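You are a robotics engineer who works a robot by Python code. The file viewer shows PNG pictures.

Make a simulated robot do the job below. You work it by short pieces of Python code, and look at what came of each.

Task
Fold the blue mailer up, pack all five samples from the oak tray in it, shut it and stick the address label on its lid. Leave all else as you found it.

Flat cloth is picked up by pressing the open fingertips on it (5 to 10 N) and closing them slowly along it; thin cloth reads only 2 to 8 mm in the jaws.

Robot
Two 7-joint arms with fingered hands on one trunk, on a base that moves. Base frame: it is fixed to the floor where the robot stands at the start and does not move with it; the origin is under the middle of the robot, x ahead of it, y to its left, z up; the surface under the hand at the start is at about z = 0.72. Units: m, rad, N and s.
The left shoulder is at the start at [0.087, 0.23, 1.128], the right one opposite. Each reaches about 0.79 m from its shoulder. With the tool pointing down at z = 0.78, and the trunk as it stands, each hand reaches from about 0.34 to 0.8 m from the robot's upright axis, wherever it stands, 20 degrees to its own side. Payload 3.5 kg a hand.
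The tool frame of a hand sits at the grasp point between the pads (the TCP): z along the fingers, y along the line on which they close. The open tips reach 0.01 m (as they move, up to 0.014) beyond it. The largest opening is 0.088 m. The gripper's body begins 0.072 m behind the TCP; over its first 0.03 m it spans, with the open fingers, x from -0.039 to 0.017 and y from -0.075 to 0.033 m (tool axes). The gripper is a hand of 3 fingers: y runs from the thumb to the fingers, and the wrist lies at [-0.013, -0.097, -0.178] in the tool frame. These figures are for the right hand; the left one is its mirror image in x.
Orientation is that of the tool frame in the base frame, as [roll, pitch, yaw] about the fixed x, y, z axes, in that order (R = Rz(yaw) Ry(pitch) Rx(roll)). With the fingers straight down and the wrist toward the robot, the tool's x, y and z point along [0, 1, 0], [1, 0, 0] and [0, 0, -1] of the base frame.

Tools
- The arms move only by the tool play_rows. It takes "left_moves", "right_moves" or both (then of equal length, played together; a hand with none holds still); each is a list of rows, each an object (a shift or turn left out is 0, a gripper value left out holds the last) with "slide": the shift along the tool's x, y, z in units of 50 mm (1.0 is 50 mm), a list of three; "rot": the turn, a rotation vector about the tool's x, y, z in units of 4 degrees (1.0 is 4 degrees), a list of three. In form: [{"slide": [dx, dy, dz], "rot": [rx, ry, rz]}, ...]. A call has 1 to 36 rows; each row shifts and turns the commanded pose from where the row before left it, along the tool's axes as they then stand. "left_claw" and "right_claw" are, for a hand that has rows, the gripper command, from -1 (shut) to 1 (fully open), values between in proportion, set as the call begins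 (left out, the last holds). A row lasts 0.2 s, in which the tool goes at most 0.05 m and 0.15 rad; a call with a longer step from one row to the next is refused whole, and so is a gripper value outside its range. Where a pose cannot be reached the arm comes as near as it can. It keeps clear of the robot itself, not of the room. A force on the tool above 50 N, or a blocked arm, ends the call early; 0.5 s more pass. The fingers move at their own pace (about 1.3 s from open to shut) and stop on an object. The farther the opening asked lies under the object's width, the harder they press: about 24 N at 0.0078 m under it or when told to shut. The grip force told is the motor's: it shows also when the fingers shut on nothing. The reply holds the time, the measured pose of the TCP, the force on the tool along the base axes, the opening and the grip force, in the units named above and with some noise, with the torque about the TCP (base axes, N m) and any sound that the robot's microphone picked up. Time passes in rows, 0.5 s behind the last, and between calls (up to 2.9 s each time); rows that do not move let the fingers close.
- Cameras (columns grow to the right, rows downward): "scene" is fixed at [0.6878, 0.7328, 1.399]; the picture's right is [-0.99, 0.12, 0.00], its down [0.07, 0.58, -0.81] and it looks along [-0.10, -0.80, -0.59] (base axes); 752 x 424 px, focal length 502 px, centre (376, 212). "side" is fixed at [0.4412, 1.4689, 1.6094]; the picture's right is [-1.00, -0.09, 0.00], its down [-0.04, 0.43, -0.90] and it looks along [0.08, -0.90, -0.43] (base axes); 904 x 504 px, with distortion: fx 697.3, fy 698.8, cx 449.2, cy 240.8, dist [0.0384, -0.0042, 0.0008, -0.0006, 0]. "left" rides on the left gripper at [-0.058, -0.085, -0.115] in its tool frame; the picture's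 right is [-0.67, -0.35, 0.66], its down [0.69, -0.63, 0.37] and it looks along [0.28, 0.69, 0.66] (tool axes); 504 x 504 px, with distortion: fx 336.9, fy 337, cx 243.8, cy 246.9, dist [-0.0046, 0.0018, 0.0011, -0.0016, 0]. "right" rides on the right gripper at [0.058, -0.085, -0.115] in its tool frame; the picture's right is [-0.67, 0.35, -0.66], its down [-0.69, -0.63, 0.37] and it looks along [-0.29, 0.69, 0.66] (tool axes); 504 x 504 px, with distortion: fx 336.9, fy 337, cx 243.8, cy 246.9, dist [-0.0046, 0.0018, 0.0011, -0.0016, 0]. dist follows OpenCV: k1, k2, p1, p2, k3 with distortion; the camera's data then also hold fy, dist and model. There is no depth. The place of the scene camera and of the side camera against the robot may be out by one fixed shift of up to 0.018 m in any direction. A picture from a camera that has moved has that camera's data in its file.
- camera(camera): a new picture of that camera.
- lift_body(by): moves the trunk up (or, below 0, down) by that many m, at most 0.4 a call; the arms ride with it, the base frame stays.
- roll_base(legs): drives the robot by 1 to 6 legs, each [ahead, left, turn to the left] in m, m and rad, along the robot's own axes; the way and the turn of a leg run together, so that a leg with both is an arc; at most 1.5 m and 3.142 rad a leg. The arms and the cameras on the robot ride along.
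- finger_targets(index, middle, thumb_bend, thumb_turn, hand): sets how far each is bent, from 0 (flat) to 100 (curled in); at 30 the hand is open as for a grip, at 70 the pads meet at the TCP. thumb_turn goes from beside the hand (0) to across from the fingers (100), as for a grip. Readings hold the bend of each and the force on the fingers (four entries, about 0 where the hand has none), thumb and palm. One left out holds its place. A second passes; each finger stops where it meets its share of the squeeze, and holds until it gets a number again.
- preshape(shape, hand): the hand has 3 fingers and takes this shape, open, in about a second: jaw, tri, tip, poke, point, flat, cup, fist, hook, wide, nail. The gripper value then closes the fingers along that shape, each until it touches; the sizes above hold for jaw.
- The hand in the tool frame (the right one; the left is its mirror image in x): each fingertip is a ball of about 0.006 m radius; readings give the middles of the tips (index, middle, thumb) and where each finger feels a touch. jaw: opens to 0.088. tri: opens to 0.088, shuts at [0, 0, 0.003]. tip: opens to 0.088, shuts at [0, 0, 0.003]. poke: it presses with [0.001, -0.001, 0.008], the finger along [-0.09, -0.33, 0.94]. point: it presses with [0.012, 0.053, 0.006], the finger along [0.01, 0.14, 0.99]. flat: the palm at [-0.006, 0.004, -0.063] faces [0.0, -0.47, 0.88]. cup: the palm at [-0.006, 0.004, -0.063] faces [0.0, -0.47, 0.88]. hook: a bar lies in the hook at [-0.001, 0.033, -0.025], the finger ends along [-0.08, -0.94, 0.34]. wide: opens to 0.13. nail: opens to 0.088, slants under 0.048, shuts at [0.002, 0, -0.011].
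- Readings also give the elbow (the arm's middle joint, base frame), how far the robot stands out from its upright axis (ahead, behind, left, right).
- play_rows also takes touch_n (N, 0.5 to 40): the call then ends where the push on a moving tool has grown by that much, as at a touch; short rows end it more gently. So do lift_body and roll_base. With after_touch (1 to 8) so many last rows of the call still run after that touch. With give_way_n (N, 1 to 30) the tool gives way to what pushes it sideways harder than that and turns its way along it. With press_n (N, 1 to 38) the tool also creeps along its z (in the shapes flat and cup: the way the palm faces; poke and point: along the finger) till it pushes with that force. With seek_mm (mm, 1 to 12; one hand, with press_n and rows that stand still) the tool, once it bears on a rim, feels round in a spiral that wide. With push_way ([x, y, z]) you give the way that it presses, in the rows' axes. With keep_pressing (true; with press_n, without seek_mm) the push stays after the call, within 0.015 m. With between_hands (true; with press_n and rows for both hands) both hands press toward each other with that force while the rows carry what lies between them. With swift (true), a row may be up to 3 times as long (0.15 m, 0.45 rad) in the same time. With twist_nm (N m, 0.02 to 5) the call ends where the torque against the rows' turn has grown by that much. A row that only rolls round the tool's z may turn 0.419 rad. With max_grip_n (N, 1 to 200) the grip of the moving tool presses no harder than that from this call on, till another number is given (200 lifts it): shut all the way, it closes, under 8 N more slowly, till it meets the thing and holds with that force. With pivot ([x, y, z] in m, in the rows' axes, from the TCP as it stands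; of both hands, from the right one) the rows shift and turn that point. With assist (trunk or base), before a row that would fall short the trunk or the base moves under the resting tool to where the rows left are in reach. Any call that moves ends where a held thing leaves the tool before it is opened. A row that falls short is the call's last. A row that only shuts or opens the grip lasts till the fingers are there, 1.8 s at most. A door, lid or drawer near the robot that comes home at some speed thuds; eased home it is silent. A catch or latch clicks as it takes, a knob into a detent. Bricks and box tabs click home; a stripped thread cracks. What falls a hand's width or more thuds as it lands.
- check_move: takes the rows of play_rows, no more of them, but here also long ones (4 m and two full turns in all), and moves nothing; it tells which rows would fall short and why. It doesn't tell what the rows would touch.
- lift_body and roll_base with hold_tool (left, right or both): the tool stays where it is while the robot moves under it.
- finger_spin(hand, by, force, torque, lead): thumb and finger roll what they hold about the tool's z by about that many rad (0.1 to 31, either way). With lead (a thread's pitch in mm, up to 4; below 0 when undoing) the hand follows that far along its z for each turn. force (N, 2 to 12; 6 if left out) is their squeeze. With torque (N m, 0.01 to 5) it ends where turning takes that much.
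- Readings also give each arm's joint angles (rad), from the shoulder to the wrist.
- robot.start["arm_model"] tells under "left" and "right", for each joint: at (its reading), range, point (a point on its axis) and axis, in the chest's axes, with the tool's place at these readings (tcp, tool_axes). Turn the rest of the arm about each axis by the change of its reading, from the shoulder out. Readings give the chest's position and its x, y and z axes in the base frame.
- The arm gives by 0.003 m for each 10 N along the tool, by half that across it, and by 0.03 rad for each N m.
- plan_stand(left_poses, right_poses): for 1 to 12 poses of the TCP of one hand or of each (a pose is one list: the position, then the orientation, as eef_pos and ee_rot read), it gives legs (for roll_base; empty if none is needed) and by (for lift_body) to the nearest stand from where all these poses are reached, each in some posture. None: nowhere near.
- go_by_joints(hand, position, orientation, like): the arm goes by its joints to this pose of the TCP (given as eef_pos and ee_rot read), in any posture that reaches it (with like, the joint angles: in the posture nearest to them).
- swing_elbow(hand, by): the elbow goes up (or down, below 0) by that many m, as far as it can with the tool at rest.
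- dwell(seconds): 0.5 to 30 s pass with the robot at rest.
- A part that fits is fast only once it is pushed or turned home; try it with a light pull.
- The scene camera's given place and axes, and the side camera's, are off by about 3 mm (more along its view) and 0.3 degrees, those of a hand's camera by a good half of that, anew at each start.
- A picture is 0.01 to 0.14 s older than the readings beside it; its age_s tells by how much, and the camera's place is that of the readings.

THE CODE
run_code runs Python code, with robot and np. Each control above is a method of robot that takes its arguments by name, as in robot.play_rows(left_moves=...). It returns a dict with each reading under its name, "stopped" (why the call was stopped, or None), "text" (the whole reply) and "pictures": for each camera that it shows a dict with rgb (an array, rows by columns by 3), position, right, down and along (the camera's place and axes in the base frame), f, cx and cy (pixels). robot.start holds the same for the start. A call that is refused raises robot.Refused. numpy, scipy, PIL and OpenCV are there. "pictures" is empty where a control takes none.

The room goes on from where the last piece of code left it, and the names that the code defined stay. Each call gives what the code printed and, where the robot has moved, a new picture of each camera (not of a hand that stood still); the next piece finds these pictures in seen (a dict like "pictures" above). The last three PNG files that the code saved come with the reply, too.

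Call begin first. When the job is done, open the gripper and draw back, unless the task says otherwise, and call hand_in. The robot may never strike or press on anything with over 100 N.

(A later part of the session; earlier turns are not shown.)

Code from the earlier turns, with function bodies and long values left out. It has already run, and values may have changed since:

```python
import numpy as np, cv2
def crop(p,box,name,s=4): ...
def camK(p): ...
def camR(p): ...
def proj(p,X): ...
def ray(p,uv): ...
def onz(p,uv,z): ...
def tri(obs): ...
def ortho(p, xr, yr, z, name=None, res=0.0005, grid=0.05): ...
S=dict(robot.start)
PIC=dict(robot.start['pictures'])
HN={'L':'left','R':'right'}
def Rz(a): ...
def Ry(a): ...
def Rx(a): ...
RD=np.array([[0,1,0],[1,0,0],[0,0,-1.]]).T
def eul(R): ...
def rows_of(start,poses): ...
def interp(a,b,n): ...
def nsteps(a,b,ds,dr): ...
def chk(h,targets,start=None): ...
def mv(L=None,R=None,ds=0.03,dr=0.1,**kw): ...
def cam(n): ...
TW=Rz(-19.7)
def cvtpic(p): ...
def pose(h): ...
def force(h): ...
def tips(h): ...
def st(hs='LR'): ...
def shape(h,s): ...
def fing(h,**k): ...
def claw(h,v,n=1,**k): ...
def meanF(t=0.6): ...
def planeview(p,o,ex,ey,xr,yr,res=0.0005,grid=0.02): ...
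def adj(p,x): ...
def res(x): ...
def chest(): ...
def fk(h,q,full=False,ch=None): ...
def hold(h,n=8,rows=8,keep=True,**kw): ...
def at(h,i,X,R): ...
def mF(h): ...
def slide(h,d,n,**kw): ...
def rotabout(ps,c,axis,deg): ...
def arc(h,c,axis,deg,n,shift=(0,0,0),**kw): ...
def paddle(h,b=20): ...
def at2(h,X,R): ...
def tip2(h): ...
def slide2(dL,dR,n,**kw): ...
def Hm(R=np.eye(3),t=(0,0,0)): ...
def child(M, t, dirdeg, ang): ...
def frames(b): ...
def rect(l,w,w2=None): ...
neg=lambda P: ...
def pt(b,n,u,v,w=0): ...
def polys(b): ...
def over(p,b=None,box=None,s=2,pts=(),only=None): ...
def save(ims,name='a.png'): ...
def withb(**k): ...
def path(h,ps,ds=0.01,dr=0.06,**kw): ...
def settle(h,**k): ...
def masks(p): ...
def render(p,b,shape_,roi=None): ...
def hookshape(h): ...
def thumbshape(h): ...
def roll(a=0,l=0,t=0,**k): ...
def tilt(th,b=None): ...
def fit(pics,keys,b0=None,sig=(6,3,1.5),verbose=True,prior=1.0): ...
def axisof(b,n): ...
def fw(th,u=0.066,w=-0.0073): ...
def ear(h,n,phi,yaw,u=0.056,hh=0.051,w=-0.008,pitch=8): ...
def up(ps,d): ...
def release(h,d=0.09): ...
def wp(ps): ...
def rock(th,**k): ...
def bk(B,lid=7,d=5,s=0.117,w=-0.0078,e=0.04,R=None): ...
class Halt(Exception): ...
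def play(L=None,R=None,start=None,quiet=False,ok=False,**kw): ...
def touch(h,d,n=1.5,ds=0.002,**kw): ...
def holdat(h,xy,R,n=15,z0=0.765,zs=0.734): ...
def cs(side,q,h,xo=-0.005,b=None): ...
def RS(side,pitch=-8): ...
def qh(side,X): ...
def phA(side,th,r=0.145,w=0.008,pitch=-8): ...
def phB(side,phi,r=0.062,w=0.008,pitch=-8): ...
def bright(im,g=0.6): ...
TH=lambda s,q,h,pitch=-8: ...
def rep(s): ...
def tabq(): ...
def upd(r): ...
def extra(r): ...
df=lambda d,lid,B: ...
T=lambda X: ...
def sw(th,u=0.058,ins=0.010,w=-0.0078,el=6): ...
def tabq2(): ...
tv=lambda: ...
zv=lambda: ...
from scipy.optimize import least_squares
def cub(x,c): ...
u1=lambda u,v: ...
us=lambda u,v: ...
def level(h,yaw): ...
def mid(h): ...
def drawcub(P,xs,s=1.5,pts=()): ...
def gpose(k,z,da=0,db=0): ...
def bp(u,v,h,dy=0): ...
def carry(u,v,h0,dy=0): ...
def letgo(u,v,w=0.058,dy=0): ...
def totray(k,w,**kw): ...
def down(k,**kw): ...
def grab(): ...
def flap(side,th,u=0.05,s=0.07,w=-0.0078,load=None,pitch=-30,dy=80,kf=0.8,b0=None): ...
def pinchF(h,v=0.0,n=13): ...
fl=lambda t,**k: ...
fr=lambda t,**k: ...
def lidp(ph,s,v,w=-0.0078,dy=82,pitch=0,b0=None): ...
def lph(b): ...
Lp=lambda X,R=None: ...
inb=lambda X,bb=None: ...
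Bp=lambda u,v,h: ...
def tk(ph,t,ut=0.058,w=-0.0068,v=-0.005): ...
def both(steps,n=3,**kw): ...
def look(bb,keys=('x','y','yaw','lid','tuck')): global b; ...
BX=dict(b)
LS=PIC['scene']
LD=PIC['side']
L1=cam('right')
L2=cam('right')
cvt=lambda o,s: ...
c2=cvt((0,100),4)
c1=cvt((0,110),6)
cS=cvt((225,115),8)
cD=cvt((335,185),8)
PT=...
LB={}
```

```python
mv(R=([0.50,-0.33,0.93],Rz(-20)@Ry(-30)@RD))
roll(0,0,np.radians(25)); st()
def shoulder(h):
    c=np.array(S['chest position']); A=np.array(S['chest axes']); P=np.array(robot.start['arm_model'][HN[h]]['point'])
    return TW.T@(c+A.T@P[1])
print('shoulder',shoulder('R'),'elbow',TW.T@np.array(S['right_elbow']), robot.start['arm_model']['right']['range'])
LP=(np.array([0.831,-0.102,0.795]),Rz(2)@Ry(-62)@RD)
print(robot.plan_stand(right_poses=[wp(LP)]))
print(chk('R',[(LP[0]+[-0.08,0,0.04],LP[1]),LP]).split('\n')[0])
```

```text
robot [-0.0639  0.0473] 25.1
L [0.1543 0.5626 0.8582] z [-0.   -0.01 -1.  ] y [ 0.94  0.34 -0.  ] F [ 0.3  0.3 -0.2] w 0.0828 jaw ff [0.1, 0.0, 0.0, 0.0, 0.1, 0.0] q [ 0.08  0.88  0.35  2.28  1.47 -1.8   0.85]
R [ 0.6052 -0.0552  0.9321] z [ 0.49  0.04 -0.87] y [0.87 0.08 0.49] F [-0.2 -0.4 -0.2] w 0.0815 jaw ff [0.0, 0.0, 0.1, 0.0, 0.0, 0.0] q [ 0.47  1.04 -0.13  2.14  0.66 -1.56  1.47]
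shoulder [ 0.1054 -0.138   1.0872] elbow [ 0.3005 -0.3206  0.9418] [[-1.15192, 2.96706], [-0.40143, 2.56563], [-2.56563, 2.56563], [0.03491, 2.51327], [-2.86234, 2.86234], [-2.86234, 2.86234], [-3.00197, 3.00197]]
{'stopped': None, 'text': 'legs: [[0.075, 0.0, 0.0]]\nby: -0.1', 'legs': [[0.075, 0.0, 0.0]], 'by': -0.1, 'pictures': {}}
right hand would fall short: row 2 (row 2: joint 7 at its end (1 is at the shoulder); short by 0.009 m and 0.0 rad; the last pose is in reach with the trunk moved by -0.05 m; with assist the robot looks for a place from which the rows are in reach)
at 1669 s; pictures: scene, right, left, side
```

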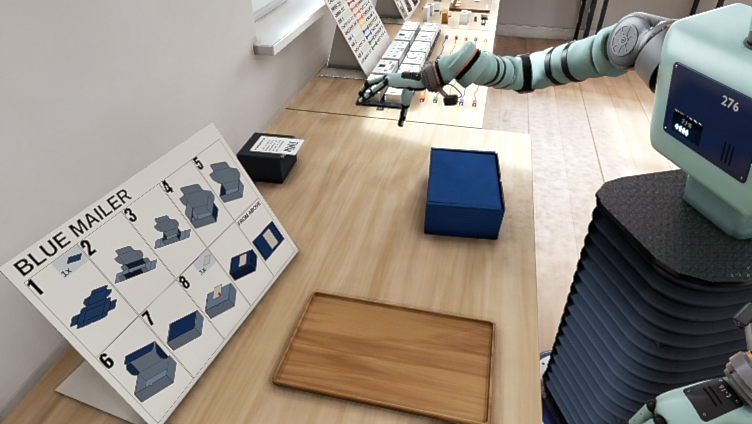

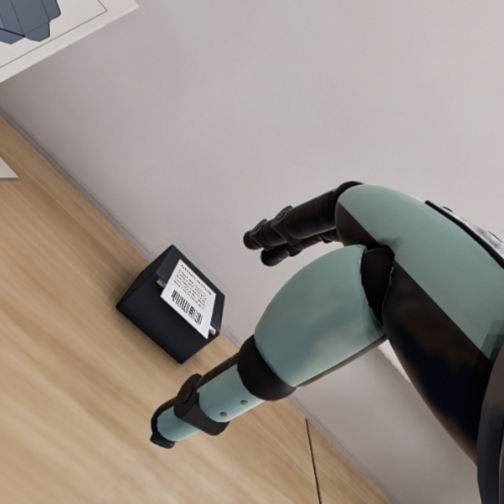

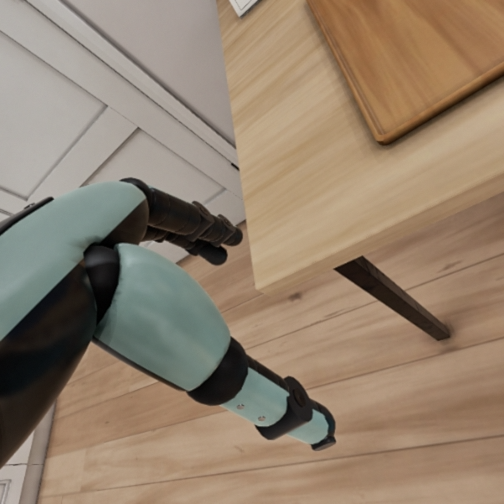

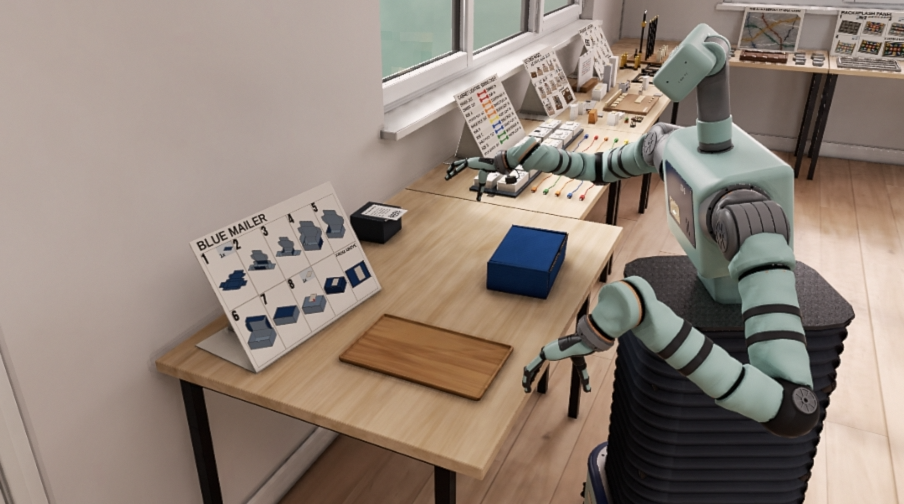

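```python
am=robot.start['arm_model']['right']; print({k:am[k] for k in ('at','point','axis','tcp','tool_axes','slides')})
print(fk('R',S['right_joint angles']),pose('R'))
```

```text
{'at': [0.37437, 2.56389, -0.79849, 2.41187, 0.70319, -0.08639, 1.62054], 'point': [[0.0368, -0.1714, 0.001], [0.044, -0.2384, 0.0024], [0.0227, -0.2888, 0.0743], [-0.0025, -0.4212, 0.2389], [0.0793, -0.4363, 0.1911], [0.2238, -0.4221, 0.0618], [0.2649, -0.4222, 0.0253]], 'axis': [[-0.0011, -0.9549, 0.2969], [-0.9298, -0.1083, -0.3517], [-0.236, -0.5579, 0.7956], [0.469, 0.6517, 0.5961], [0.7433, 0.0733, -0.6649], [0.9487, 0.0444, 0.3132], [0.7468, -0.0014, -0.665]], 'tcp': [0.3537, -0.4097, -0.0936], 'tool_axes': [[-0.0006, 1.0, -0.0027], [0.9806, 0.0011, 0.1962], [0.1962, -0.0025, -0.9806]], 'slides': [False, False, False, False, False, False, False]}
(array([ 0.6033, -0.0552,  0.9348]), array([[-0.0887,  0.864 ,  0.4957],
       [ 0.996 ,  0.0786,  0.0411],
       [-0.0034,  0.4974, -0.8676]])) (array([ 0.6052, -0.0552,  0.9321]), array([[-0.0889,  0.8654,  0.4931],
       [ 0.996 ,  0.0787,  0.0414],
       [-0.003 ,  0.4948, -0.869 ]]))
at 1669 s; pictures: none, as the robot has not moved
```

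```python
r=upd(robot.lift_body(by=-0.07,hold_tool='right')); extra(r); st(); print('shoulder',shoulder('R'),chest()[0],S['trunk travel left (down, up)'])
RNG=np.array(am['range'])
def ik(h,P,q0,reg=1e-3):
    def f(q):
        p,R=fk(h,q); return np.r_[(p-P[0])*10,cv2.Rodrigues(R@P[1].T)[0].ravel(),reg*(q-q0)]
    r=least_squares(f,np.clip(q0,RNG[:,0]+0.06,RNG[:,1]-0.06),bounds=(RNG[:,0]+0.05,RNG[:,1]-0.05)); return r.x,np.linalg.norm(r.fun[:6])
rs=np.random.RandomState(0)
for name,P in (('pinch',LP),('pre',(LP[0]+[-0.07,0,0.05],LP[1]))):
    out=[]
    for i in range(40):
        q,e=ik('R',P,rs.uniform(RNG[:,0],RNG[:,1])*0.8)
        if e<2e-3:
            pts=fk('R',q,True)[2]; out.append((pts[3][2],q,pts[3]))
    out.sort(key=lambda t:-t[0]); print(name)
    for z,q,e in out[::2]: print('  ',q.round(2),'elbow',e.round(3))
```

```text
L [0.1552 0.5614 0.7878] z [-0.   -0.01 -1.  ] y [ 0.94  0.34 -0.  ] F [-0.9  0.3 -0.4] w 0.0827 jaw ff [0.0, 0.0, 0.0, 0.1, 0.0, 0.1] q [-0.29  1.37  0.51  2.37  1.4  -1.23  0.96]
R [ 0.6048 -0.0567  0.932 ] z [ 0.49  0.04 -0.87] y [0.87 0.08 0.49] F [ 0.3 -0.4  0. ] w 0.0815 jaw ff [0.1, 0.0, 0.1, 0.0, 0.0, 0.0] q [ 0.61  1.18  0.09  2.28  1.01 -1.83  1.54]
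shoulder [ 0.1332 -0.1248  1.0033] [-0.0055  0.0737  1.015 ] [-0.105, 0.35]
pinch
   [ 1.73  1.02 -2.47  1.09  0.08 -1.32 -2.95] elbow [ 0.445 -0.164  1.009]
   [ 1.66  0.25  2.3   1.09  1.01 -1.09 -2.09] elbow [0.412 0.006 0.932]
   [ 0.97  1.09 -0.88  1.09  2.    0.87 -1.05] elbow [ 0.393 -0.248  0.897]
   [ 0.92  1.05 -0.75  1.09  1.96  0.82 -1.08] elbow [ 0.387 -0.247  0.885]
   [ 1.43  0.12  1.81  1.1  -2.38  0.83  0.8 ] elbow [0.383 0.006 0.869]
   [ 0.83  0.93 -0.45  1.08  1.87  0.67 -1.17] elbow [ 0.374 -0.238  0.854]
   [ 0.8   0.88 -0.33  1.08  1.83  0.6  -1.2 ] elbow [ 0.368 -0.232  0.841]
   [ 0.78  0.8  -0.19  1.08  1.78  0.51 -1.24] elbow [ 0.361 -0.221  0.826]
   [ 1.2   0.12  1.35  1.1  -2.08  0.56  1.09] elbow [ 0.36  -0.024  0.819]
   [ 0.77  0.69  0.01  1.08 -1.24 -0.38  2.04] elbow [ 0.354 -0.202  0.808]
   [ 0.77  0.65  0.08  1.08  1.68  0.33 -1.31] elbow [ 0.351 -0.194  0.802]
   [ 0.83  0.43  0.46  1.08  1.34  0.06 -1.22] elbow [ 0.343 -0.141  0.781]
   [ 0.84  0.4   0.52  1.08  0.78  0.02 -0.71] elbow [ 0.342 -0.132  0.78 ]
   [ 0.85  0.4   0.52  1.08  0.56  0.02 -0.49] elbow [ 0.342 -0.131  0.78 ]
   [ 0.85  0.39  0.54  1.08 -0.11  0.01  0.17] elbow [ 0.342 -0.129  0.78 ]
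   [ 0.87  0.35  0.61  1.09 -1.38  0.06  1.34] elbow [ 0.342 -0.118  0.78 ]
pre
   [ 1.41  1.45 -1.66  1.62 -0.16 -1.36  2.8 ] elbow [ 0.397 -0.283  1.017]
   [ 1.83  0.06  2.28  1.61  0.97 -1.32 -1.78] elbow [0.384 0.069 0.967]
   [ 0.66  1.2  -0.5   1.6  -0.45 -0.99  2.19] elbow [ 0.349 -0.31   0.897]
   [ 0.59  1.08 -0.32  1.59 -0.51 -0.88  2.02] elbow [ 0.336 -0.302  0.865]
   [ 0.56  1.   -0.21  1.59 -0.54 -0.81  1.9 ] elbow [ 0.329 -0.294  0.845]
   [ 0.54  0.79  0.02  1.59 -0.56 -0.64  1.57] elbow [ 0.312 -0.262  0.801]
   [ 0.54  0.72  0.09  1.59  2.3   0.58 -2.  ] elbow [ 0.307 -0.248  0.788]
   [ 0.55  0.63  0.18  1.59  2.37  0.51 -2.15] elbow [ 0.302 -0.229  0.774]
   [ 0.56  0.58  0.23  1.59 -0.47 -0.47  1.14] elbow [ 0.299 -0.217  0.767]
   [ 0.6   0.45  0.37  1.59  2.65  0.39 -2.58] elbow [ 0.293 -0.182  0.752]
   [ 0.75  0.17  0.69  1.6   0.42 -0.38 -0.32] elbow [ 0.29  -0.097  0.744]
   [ 0.72  0.22  0.62  1.6   0.27 -0.36 -0.11] elbow [ 0.29  -0.114  0.743]
   [ 0.71  0.23  0.61  1.6   0.25 -0.35 -0.07] elbow [ 0.29  -0.117  0.743]
at 1673 s; pictures: scene, left, side
```

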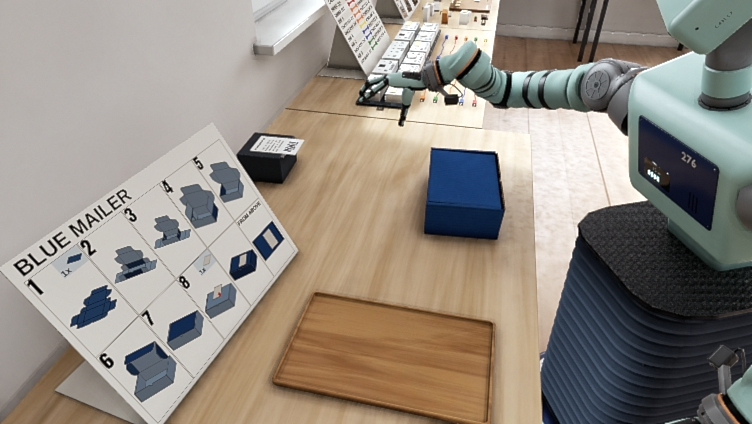

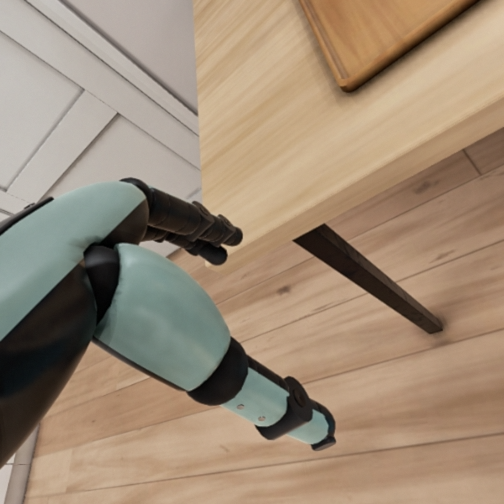

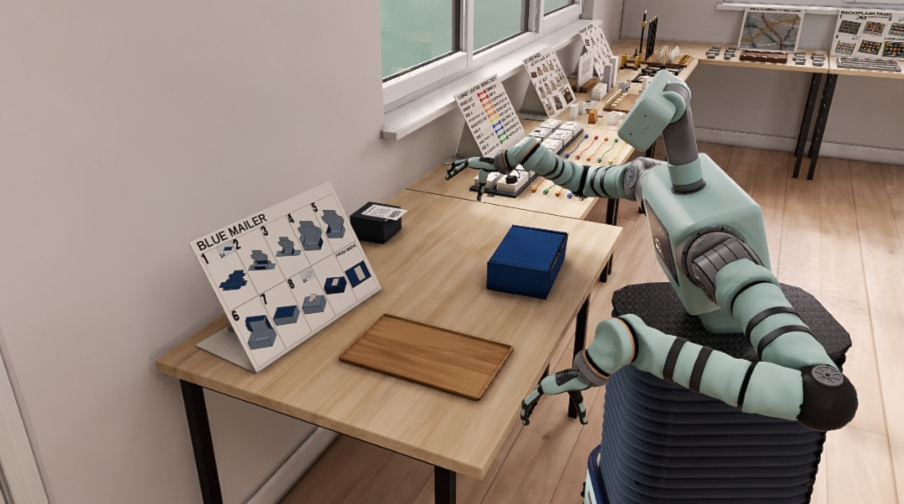

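```python
def armclear(h='R'):
    pts=fk(h,S[HN[h]+'_joint angles'],True)[2]; e=pts[3]; w=pts[6]; s=pts[1]
    M=np.linalg.inv(frames(BX)['base']); o=[]
    for a,c in ((s,e),(e,w)):
        Q=np.linspace(a,c,30); q=(M@np.c_[Q,np.ones(30)].T).T[:,:3]
        d=np.linalg.norm(np.maximum(np.abs(q-[0,0,0.04])-[0.081,0.124,0.04],0),axis=1); o.append(d.min())
    print('elbow',e.round(3),'wrist',w.round(3),'axis-to-box dist',np.round(o,3),'q',np.round(S[HN[h]+'_joint angles'],2))
RP=Rz(6)@Ry(-62)@RD
claw('R',-0.25,5)
w=[(np.array([0.68,-0.10,0.92]),Rz(6)@Ry(-48)@RD),(np.array([0.755,-0.108,0.885]),RP)]
print(chk('R',w+[(np.array([0.79,-0.106,0.80]),RP),(LP[0],RP)]).split('\n')[0])
path('R',w,ds=0.012,dr=0.06); armclear()
save([over(cam('right'),None,s=1.5,pts=[LB[k] for k in ('FL','FR','NL','NR')])])
```

```text
every row is in reach
elbow [ 0.31  -0.281  0.814] wrist [ 0.605 -0.136  0.895] axis-to-box dist [0.103 0.065] q [ 0.5   0.86  0.11  1.7  -0.3  -0.59  1.34]
at 1681 s; pictures: scene, right, side, a.png
```

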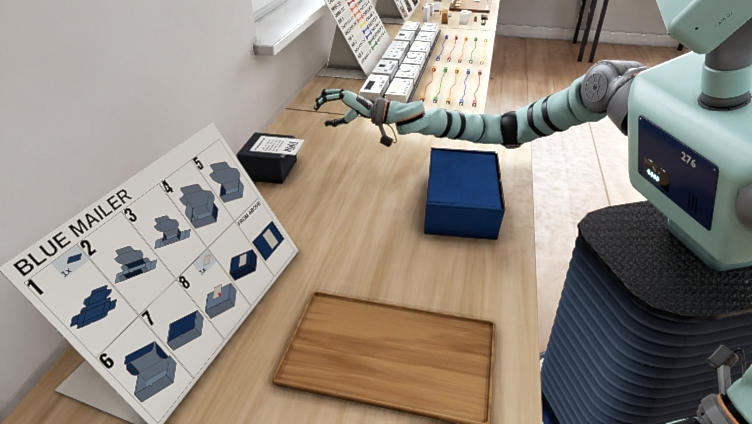

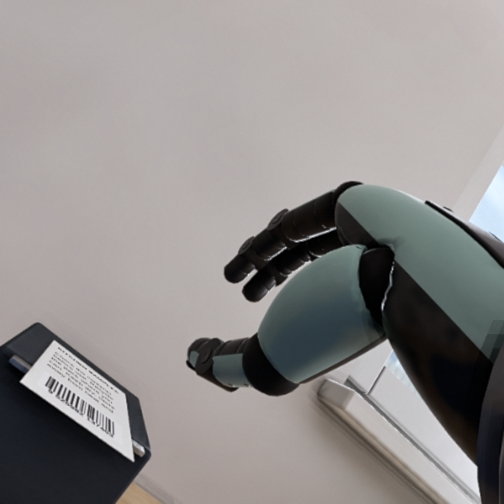

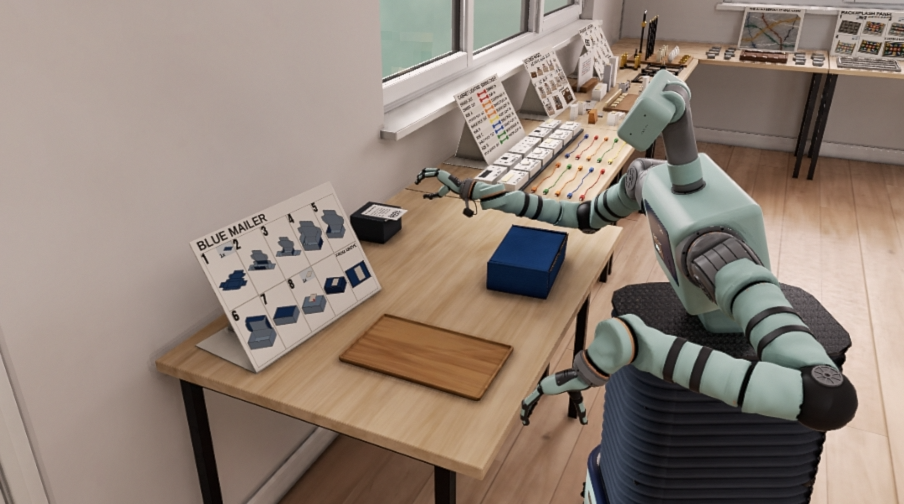

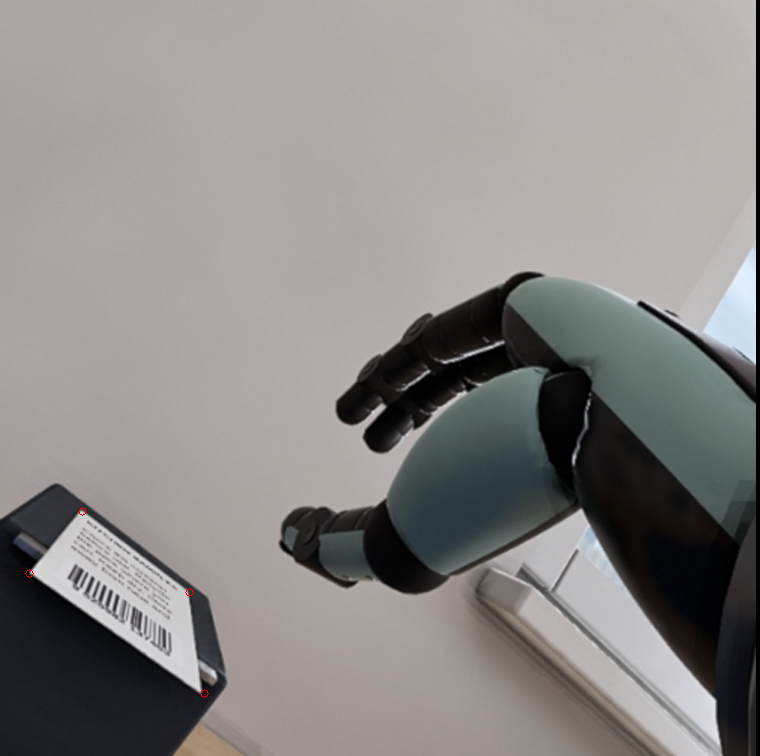

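```python
print('leg foot',onz(PIC['side'],[(573,416)],0.0))
r=upd(robot.swing_elbow(hand='right',by=0.13)); extra(r); armclear()
d=Rz(-25)@np.array([0.0,-0.08,0]); roll(d[0],d[1],hold_tool='right'); armclear()
RP=Rz(10)@Ry(-62)@RD
mv(R=([0.775,-0.112,0.86],RP),ds=0.008); armclear()
print(chk('R',[(np.array([0.79,-0.109,0.797]),RP),(LP[0],RP)]).split('\n')[0])
```

```text
leg foot [[ 0.3362 -0.41    0.    ]]
elbow [ 0.345 -0.335  0.941] wrist [ 0.605 -0.137  0.896] axis-to-box dist [0.191 0.113] q [ 0.63  1.38 -0.49  1.71 -0.36 -0.95  2.22]
robot [-0.0647 -0.0367] 25.0
elbow [ 0.375 -0.366  0.907] wrist [ 0.607 -0.135  0.896] axis-to-box dist [0.195 0.109] q [ 0.82  1.18 -0.57  1.7  -0.28 -1.06  2.03]
elbow [ 0.374 -0.364  0.9  ] wrist [ 0.628 -0.152  0.87 ] axis-to-box dist [0.191 0.103] q [ 0.81  1.16 -0.6   1.56 -0.47 -0.88  2.13]
every row is in reach
at 1686 s; pictures: scene, right, left, side
```

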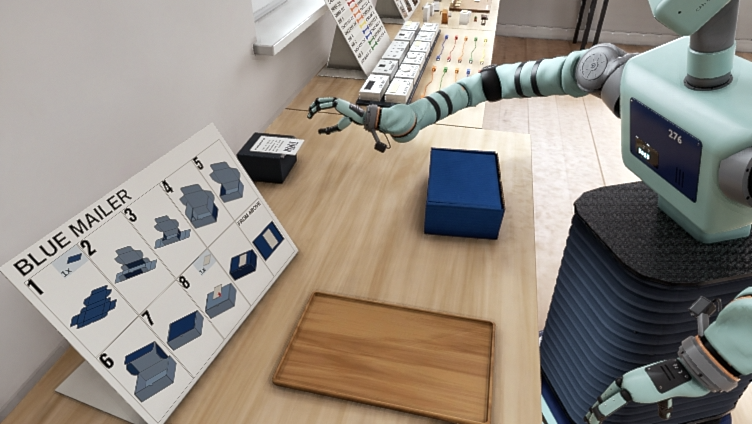

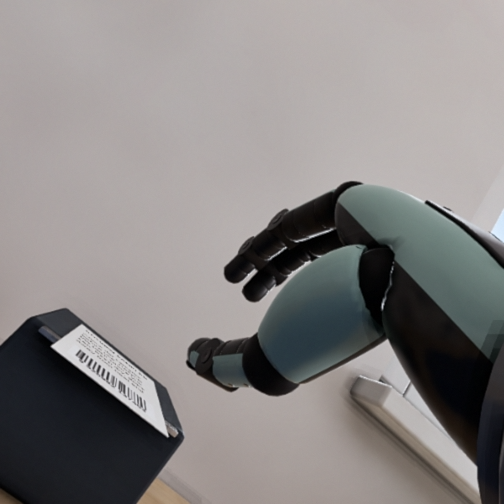

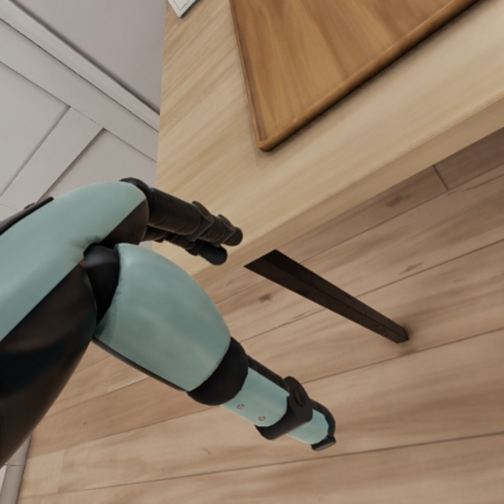

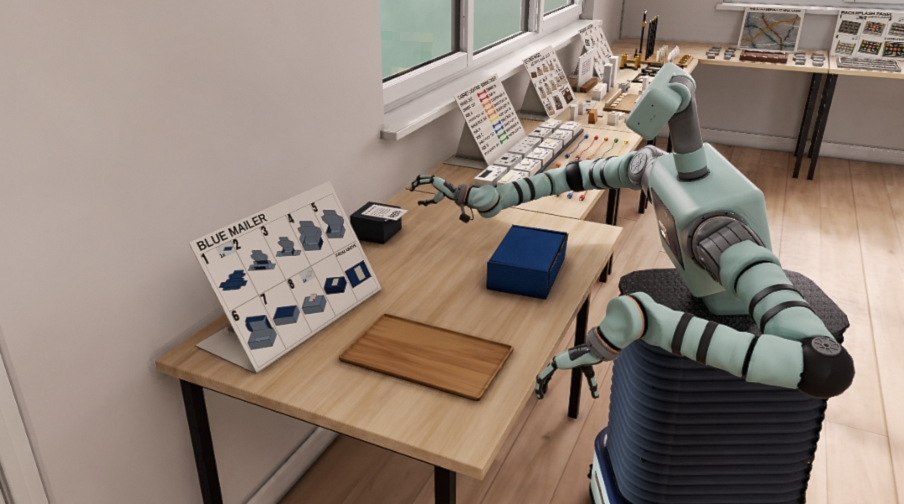

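```python
RP=Rz(6)@Ry(-62)@RD
mv(R=([0.785,-0.107,0.825],RP),ds=0.006,touch_n=4); armclear()
mv(R=([0.795,-0.106,0.796],RP),ds=0.005,touch_n=4); armclear(); meanF(0.5); print(tips('R'))
L3=cam('right')
save([over(L3,None,s=2,pts=[LB[k] for k in ('FL','FR','NL','NR','barL','barR')]+list(tips('R')))])
save([over(cam('scene'),None,(230,100,440,200),5),],'b.png')
```

```text
elbow [ 0.378 -0.338  0.876] wrist [ 0.635 -0.136  0.835] axis-to-box dist [0.164 0.073] q [ 0.84  1.05 -0.63  1.45 -0.54 -0.95  2.17]
elbow [ 0.38  -0.321  0.863] wrist [ 0.648 -0.135  0.808] axis-to-box dist [0.147 0.062] q [ 0.86  0.98 -0.65  1.32 -0.66 -0.9   2.25]
[[ 0.8101 -0.0995  0.8155]
 [ 0.8109 -0.1142  0.8152]
 [ 0.7886 -0.107   0.7763]]
at 1690 s; pictures: scene, right, side, a.png, b.png
```

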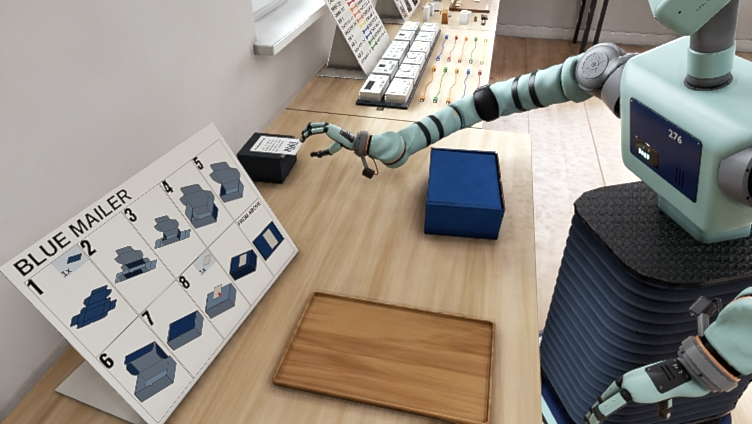

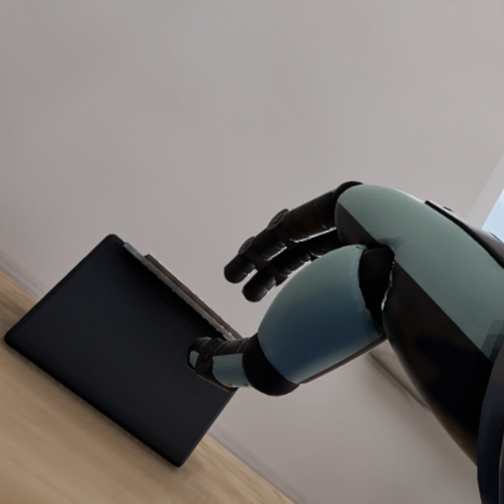

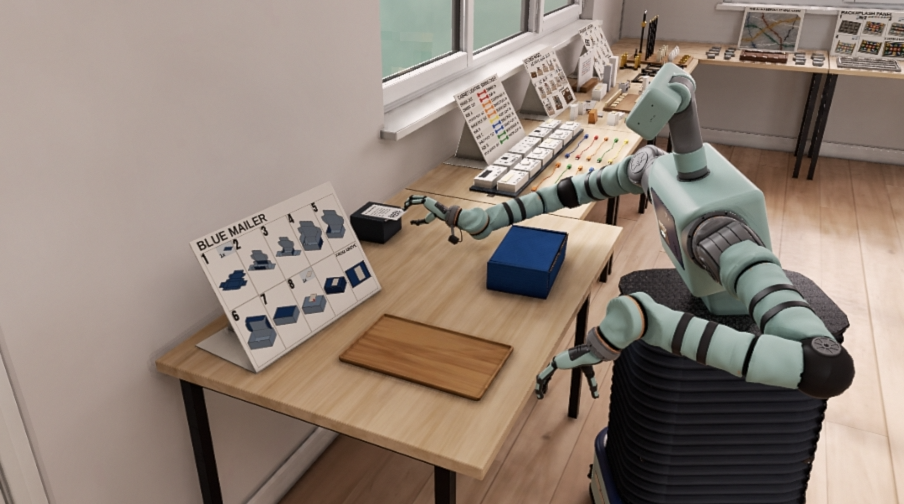

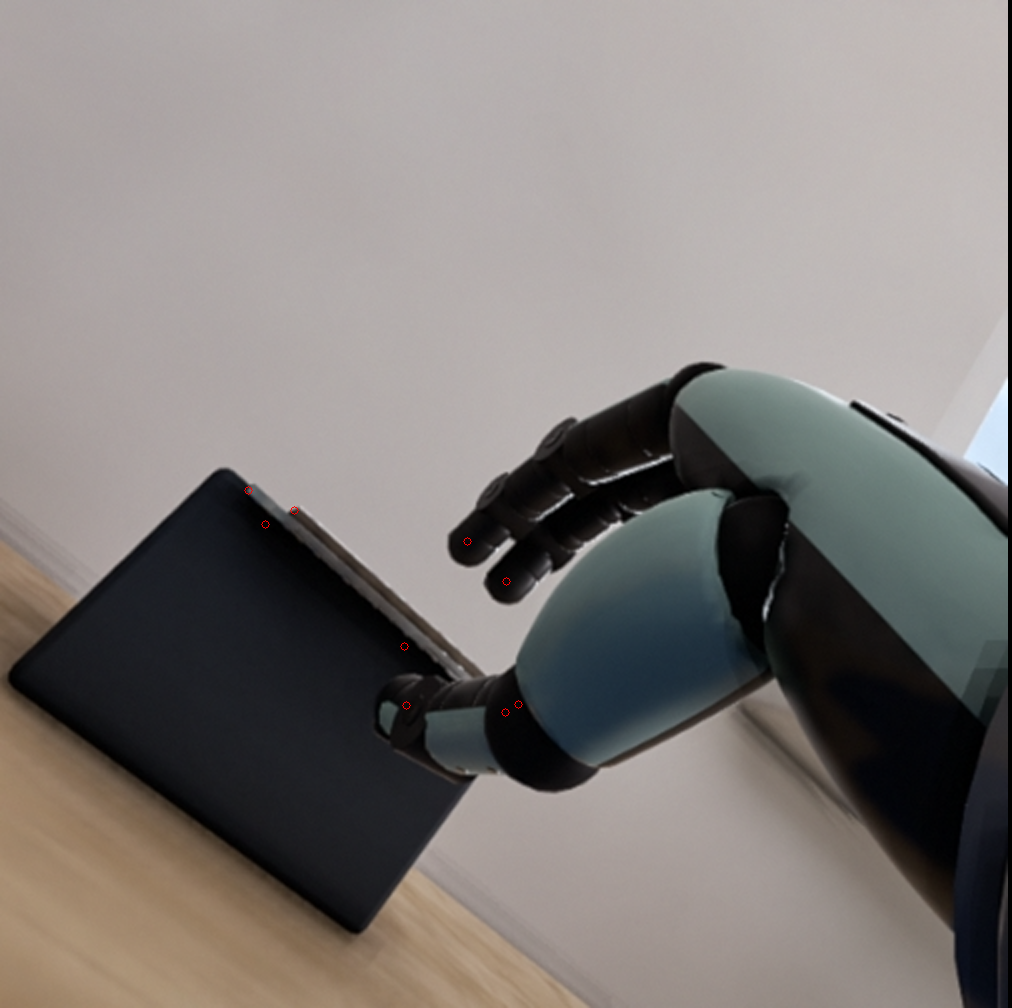

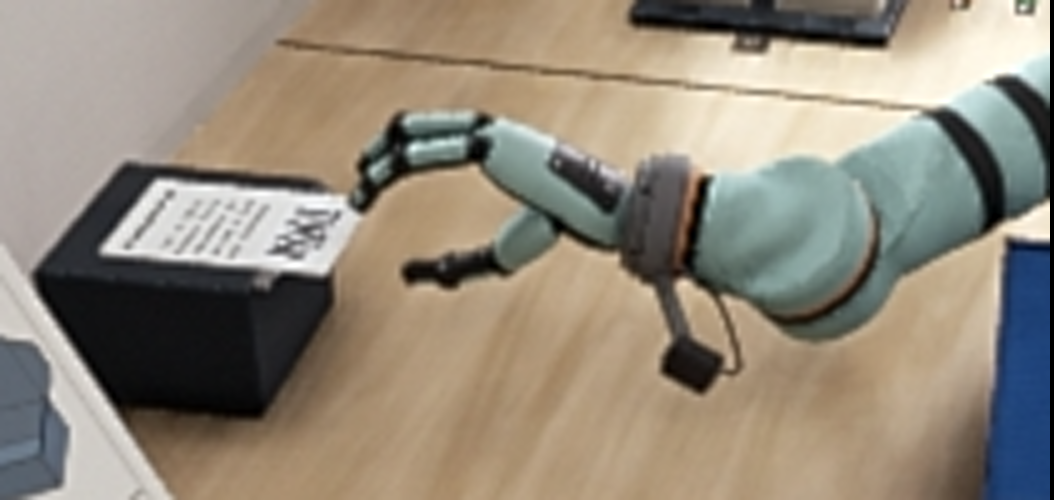

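```python
r=upd(robot.swing_elbow(hand='right',by=0.04)); extra(r)
claw('R',-0.55,4)
mv(R=([0.815,-0.104,0.7968],RP),ds=0.004,touch_n=2.5); mv(R=([0.830,-0.102,0.7968],RP),ds=0.003,touch_n=2.5); armclear(); meanF(0.5); print(tips('R'),mF('R'))
i0=over(cam('right'),None,(100,180,360,440),2.5)
claw('R',-1,8,max_grip_n=10); meanF(0.6); print(tips('R'),mF('R'),S['right_finger forces'],S['right_grip_width'])
save([bright(i0),bright(over(cam('right'),None,(100,180,360,440),2.5))])
save([over(cam('scene'),None,(230,110,350,190),7),over(cam('side'),None,(340,180,440,250),7)],'b.png')
```

```text
elbow [ 0.409 -0.296  0.897] wrist [ 0.68  -0.129  0.807] axis-to-box dist [0.152 0.078] q [ 1.08  1.01 -0.97  1.13 -0.61 -0.93  2.48]
[[ 0.8376 -0.0963  0.81  ]
 [ 0.8406 -0.1106  0.8093]
 [ 0.823  -0.103   0.7819]] [-0.0513  0.1728  0.2   ]
[[ 0.8326 -0.0959  0.8004]
 [ 0.8351 -0.1098  0.8011]
 [ 0.8273 -0.1017  0.7922]] [ 0.1094 -0.5132  1.45  ] [6.3, 5.4, 0.0, 0.1, 10.7, 0.0] 0.0007
at 1699 s; pictures: scene, right, side, a.png, b.png
```

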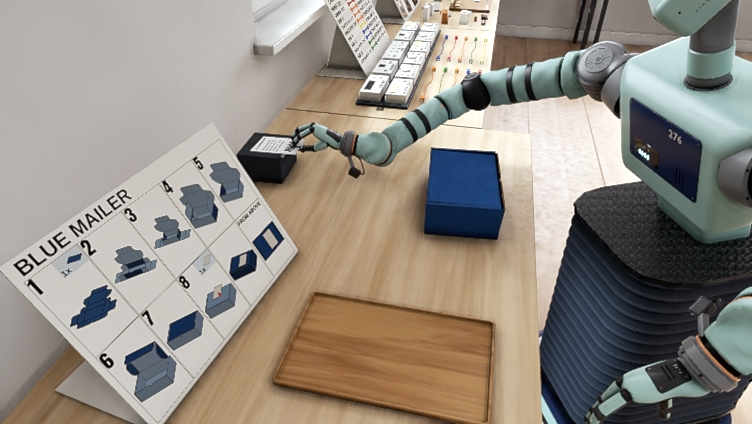

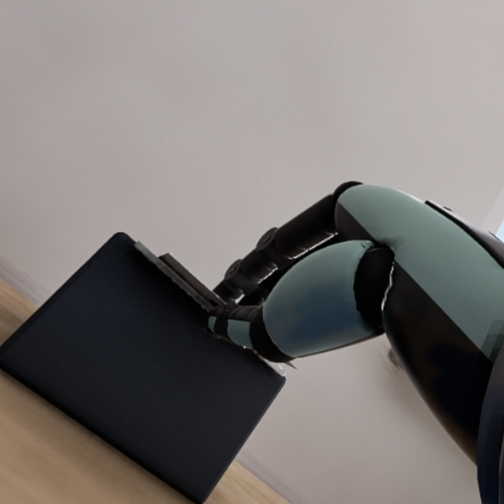

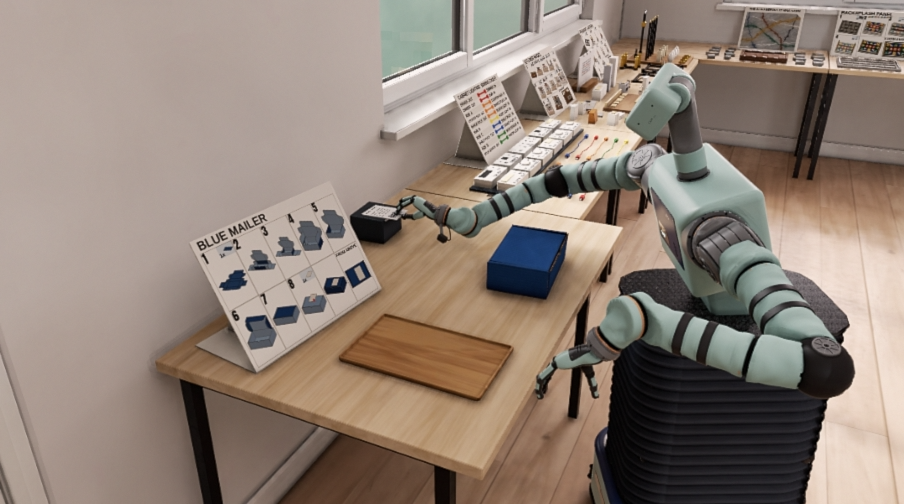

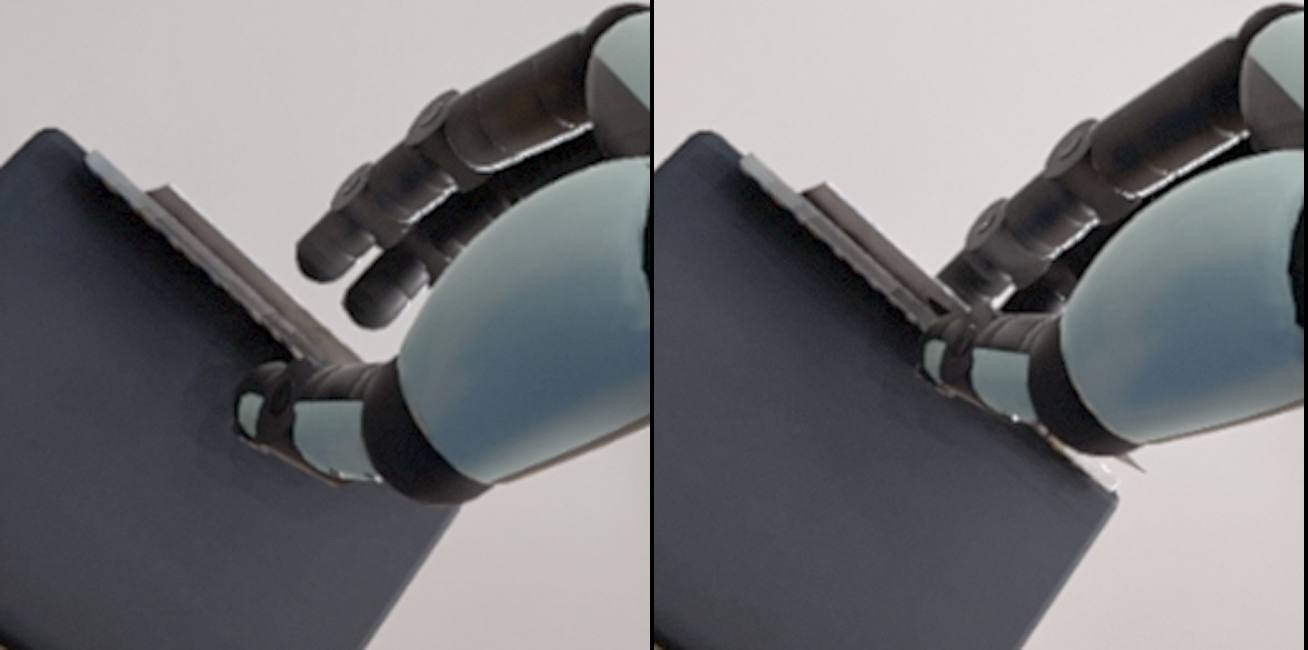

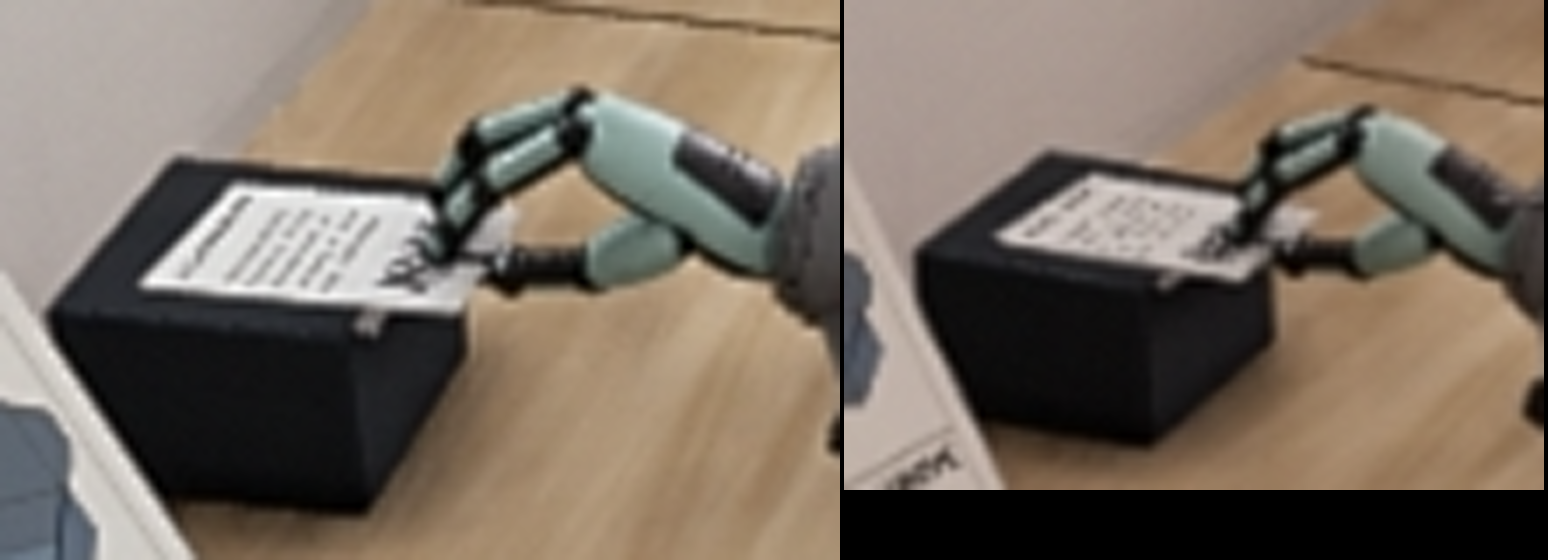

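```python
exl=Rz(2)@np.array([1.,0,0])
for i in range(3):
    r=slide('R',-0.005*exl+[0,0,0.001],4,touch_n=6); meanF(0.5); print(pose('R')[0],mF('R').round(1),S['right_finger forces'],S['right_grip_width'])
    if r['stopped']: break
save([over(cam('scene'),None,(230,110,350,190),7),bright(over(cam('right'),None,(60,160,360,460),1.9))])
```

```text
[ 0.8236 -0.1018  0.7969] [0.3 0.1 0.8] [6.0, 4.7, 0.0, 0.1, 10.8, 0.0] 0.0006
[ 0.8196 -0.1004  0.7998] [ 0.3 -0.1  1.3] [6.1, 5.3, 0.0, 0.0, 9.8, 0.0] 0.0005
[ 0.8159 -0.1013  0.7991] [0.8 0.  1.2] [6.9, 4.2, 0.0, 0.0, 9.7, 0.1] 0.0015
at 1704 s; pictures: scene, right, side, a.png
```

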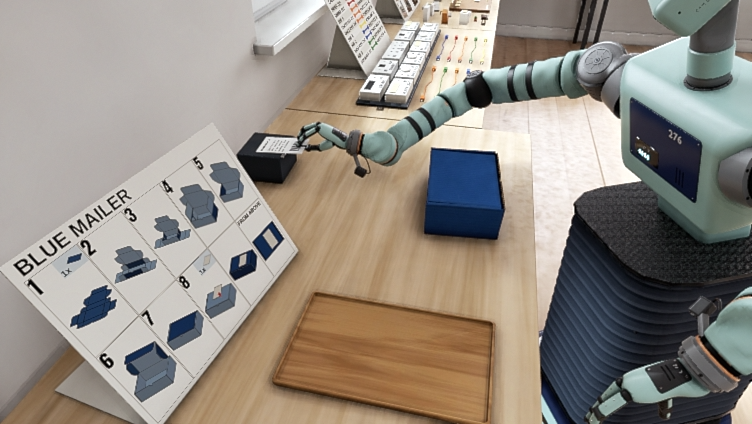

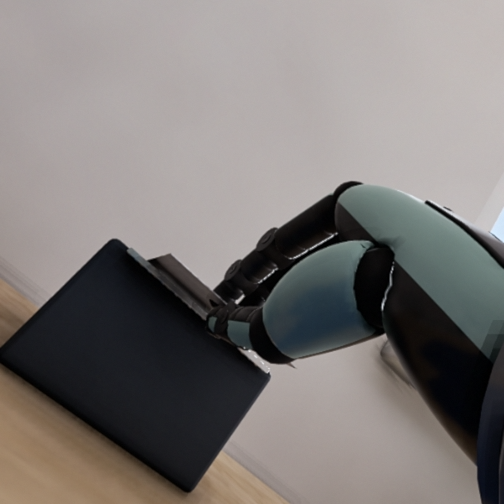

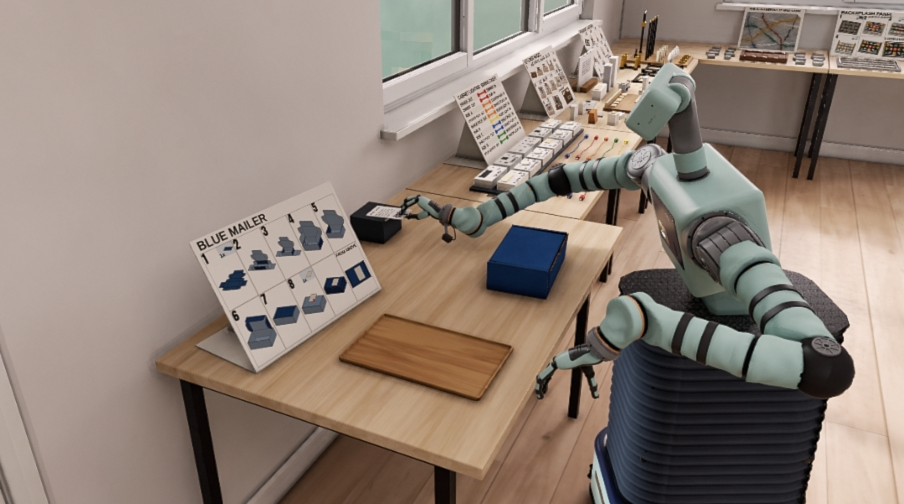

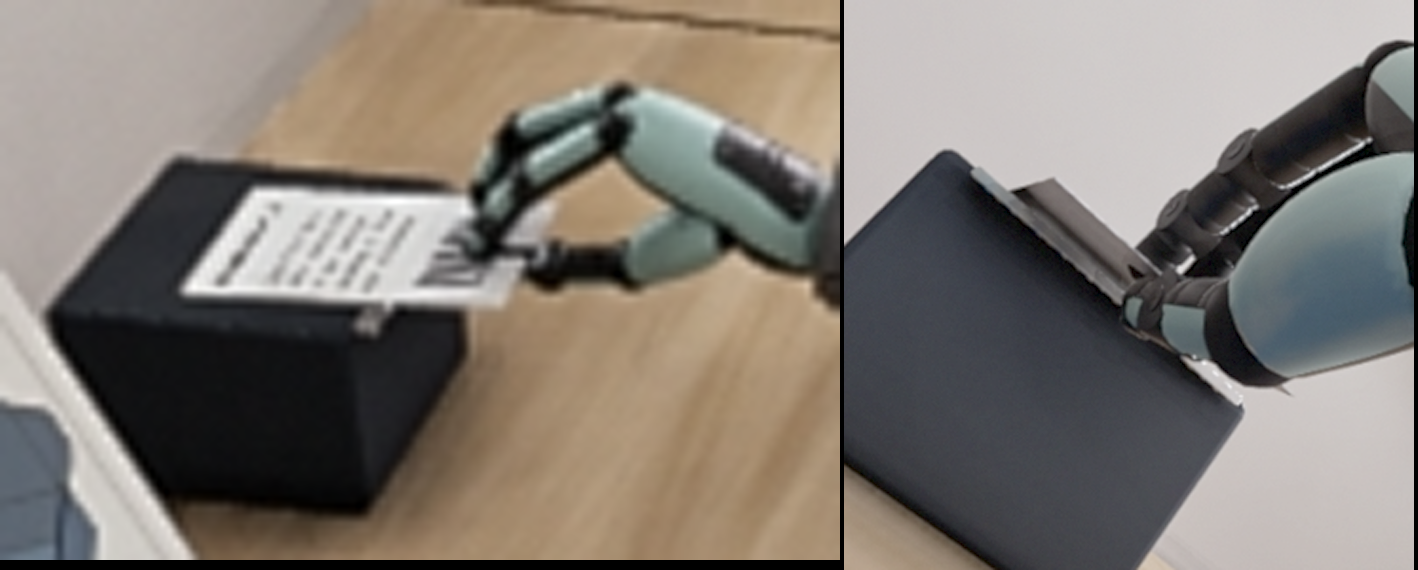

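```python
ims=[]
for i in range(3):
    r=slide('R',-0.002*exl+[0,0,0.025],10,touch_n=6); meanF(0.5); print(pose('R')[0],mF('R').round(1),S['right_finger forces'],S['right_grip_width'])
    ims.append(over(cam('scene'),None,(230,90,350,190),4))
    if r['stopped']: break
save(ims); save([bright(over(cam('right'),None,s=1.6))],'b.png')
```

```text
[ 0.8116 -0.1018  0.8241] [0.1 0.5 0.2] [5.0, 2.3, 0.0, 0.0, 7.3, 0.0] 0.0017
[ 0.8101 -0.1025  0.8493] [ 0.3 -0.2 -0.2] [5.7, 2.4, 0.0, 0.0, 8.1, 0.0] 0.0001
[ 0.807  -0.1023  0.8749] [ 0.  -0.1 -0.2] [5.8, 2.2, 0.1, 0.0, 7.9, 0.0] 0.0001
at 1713 s; pictures: scene, right, side, a.png, b.png
```

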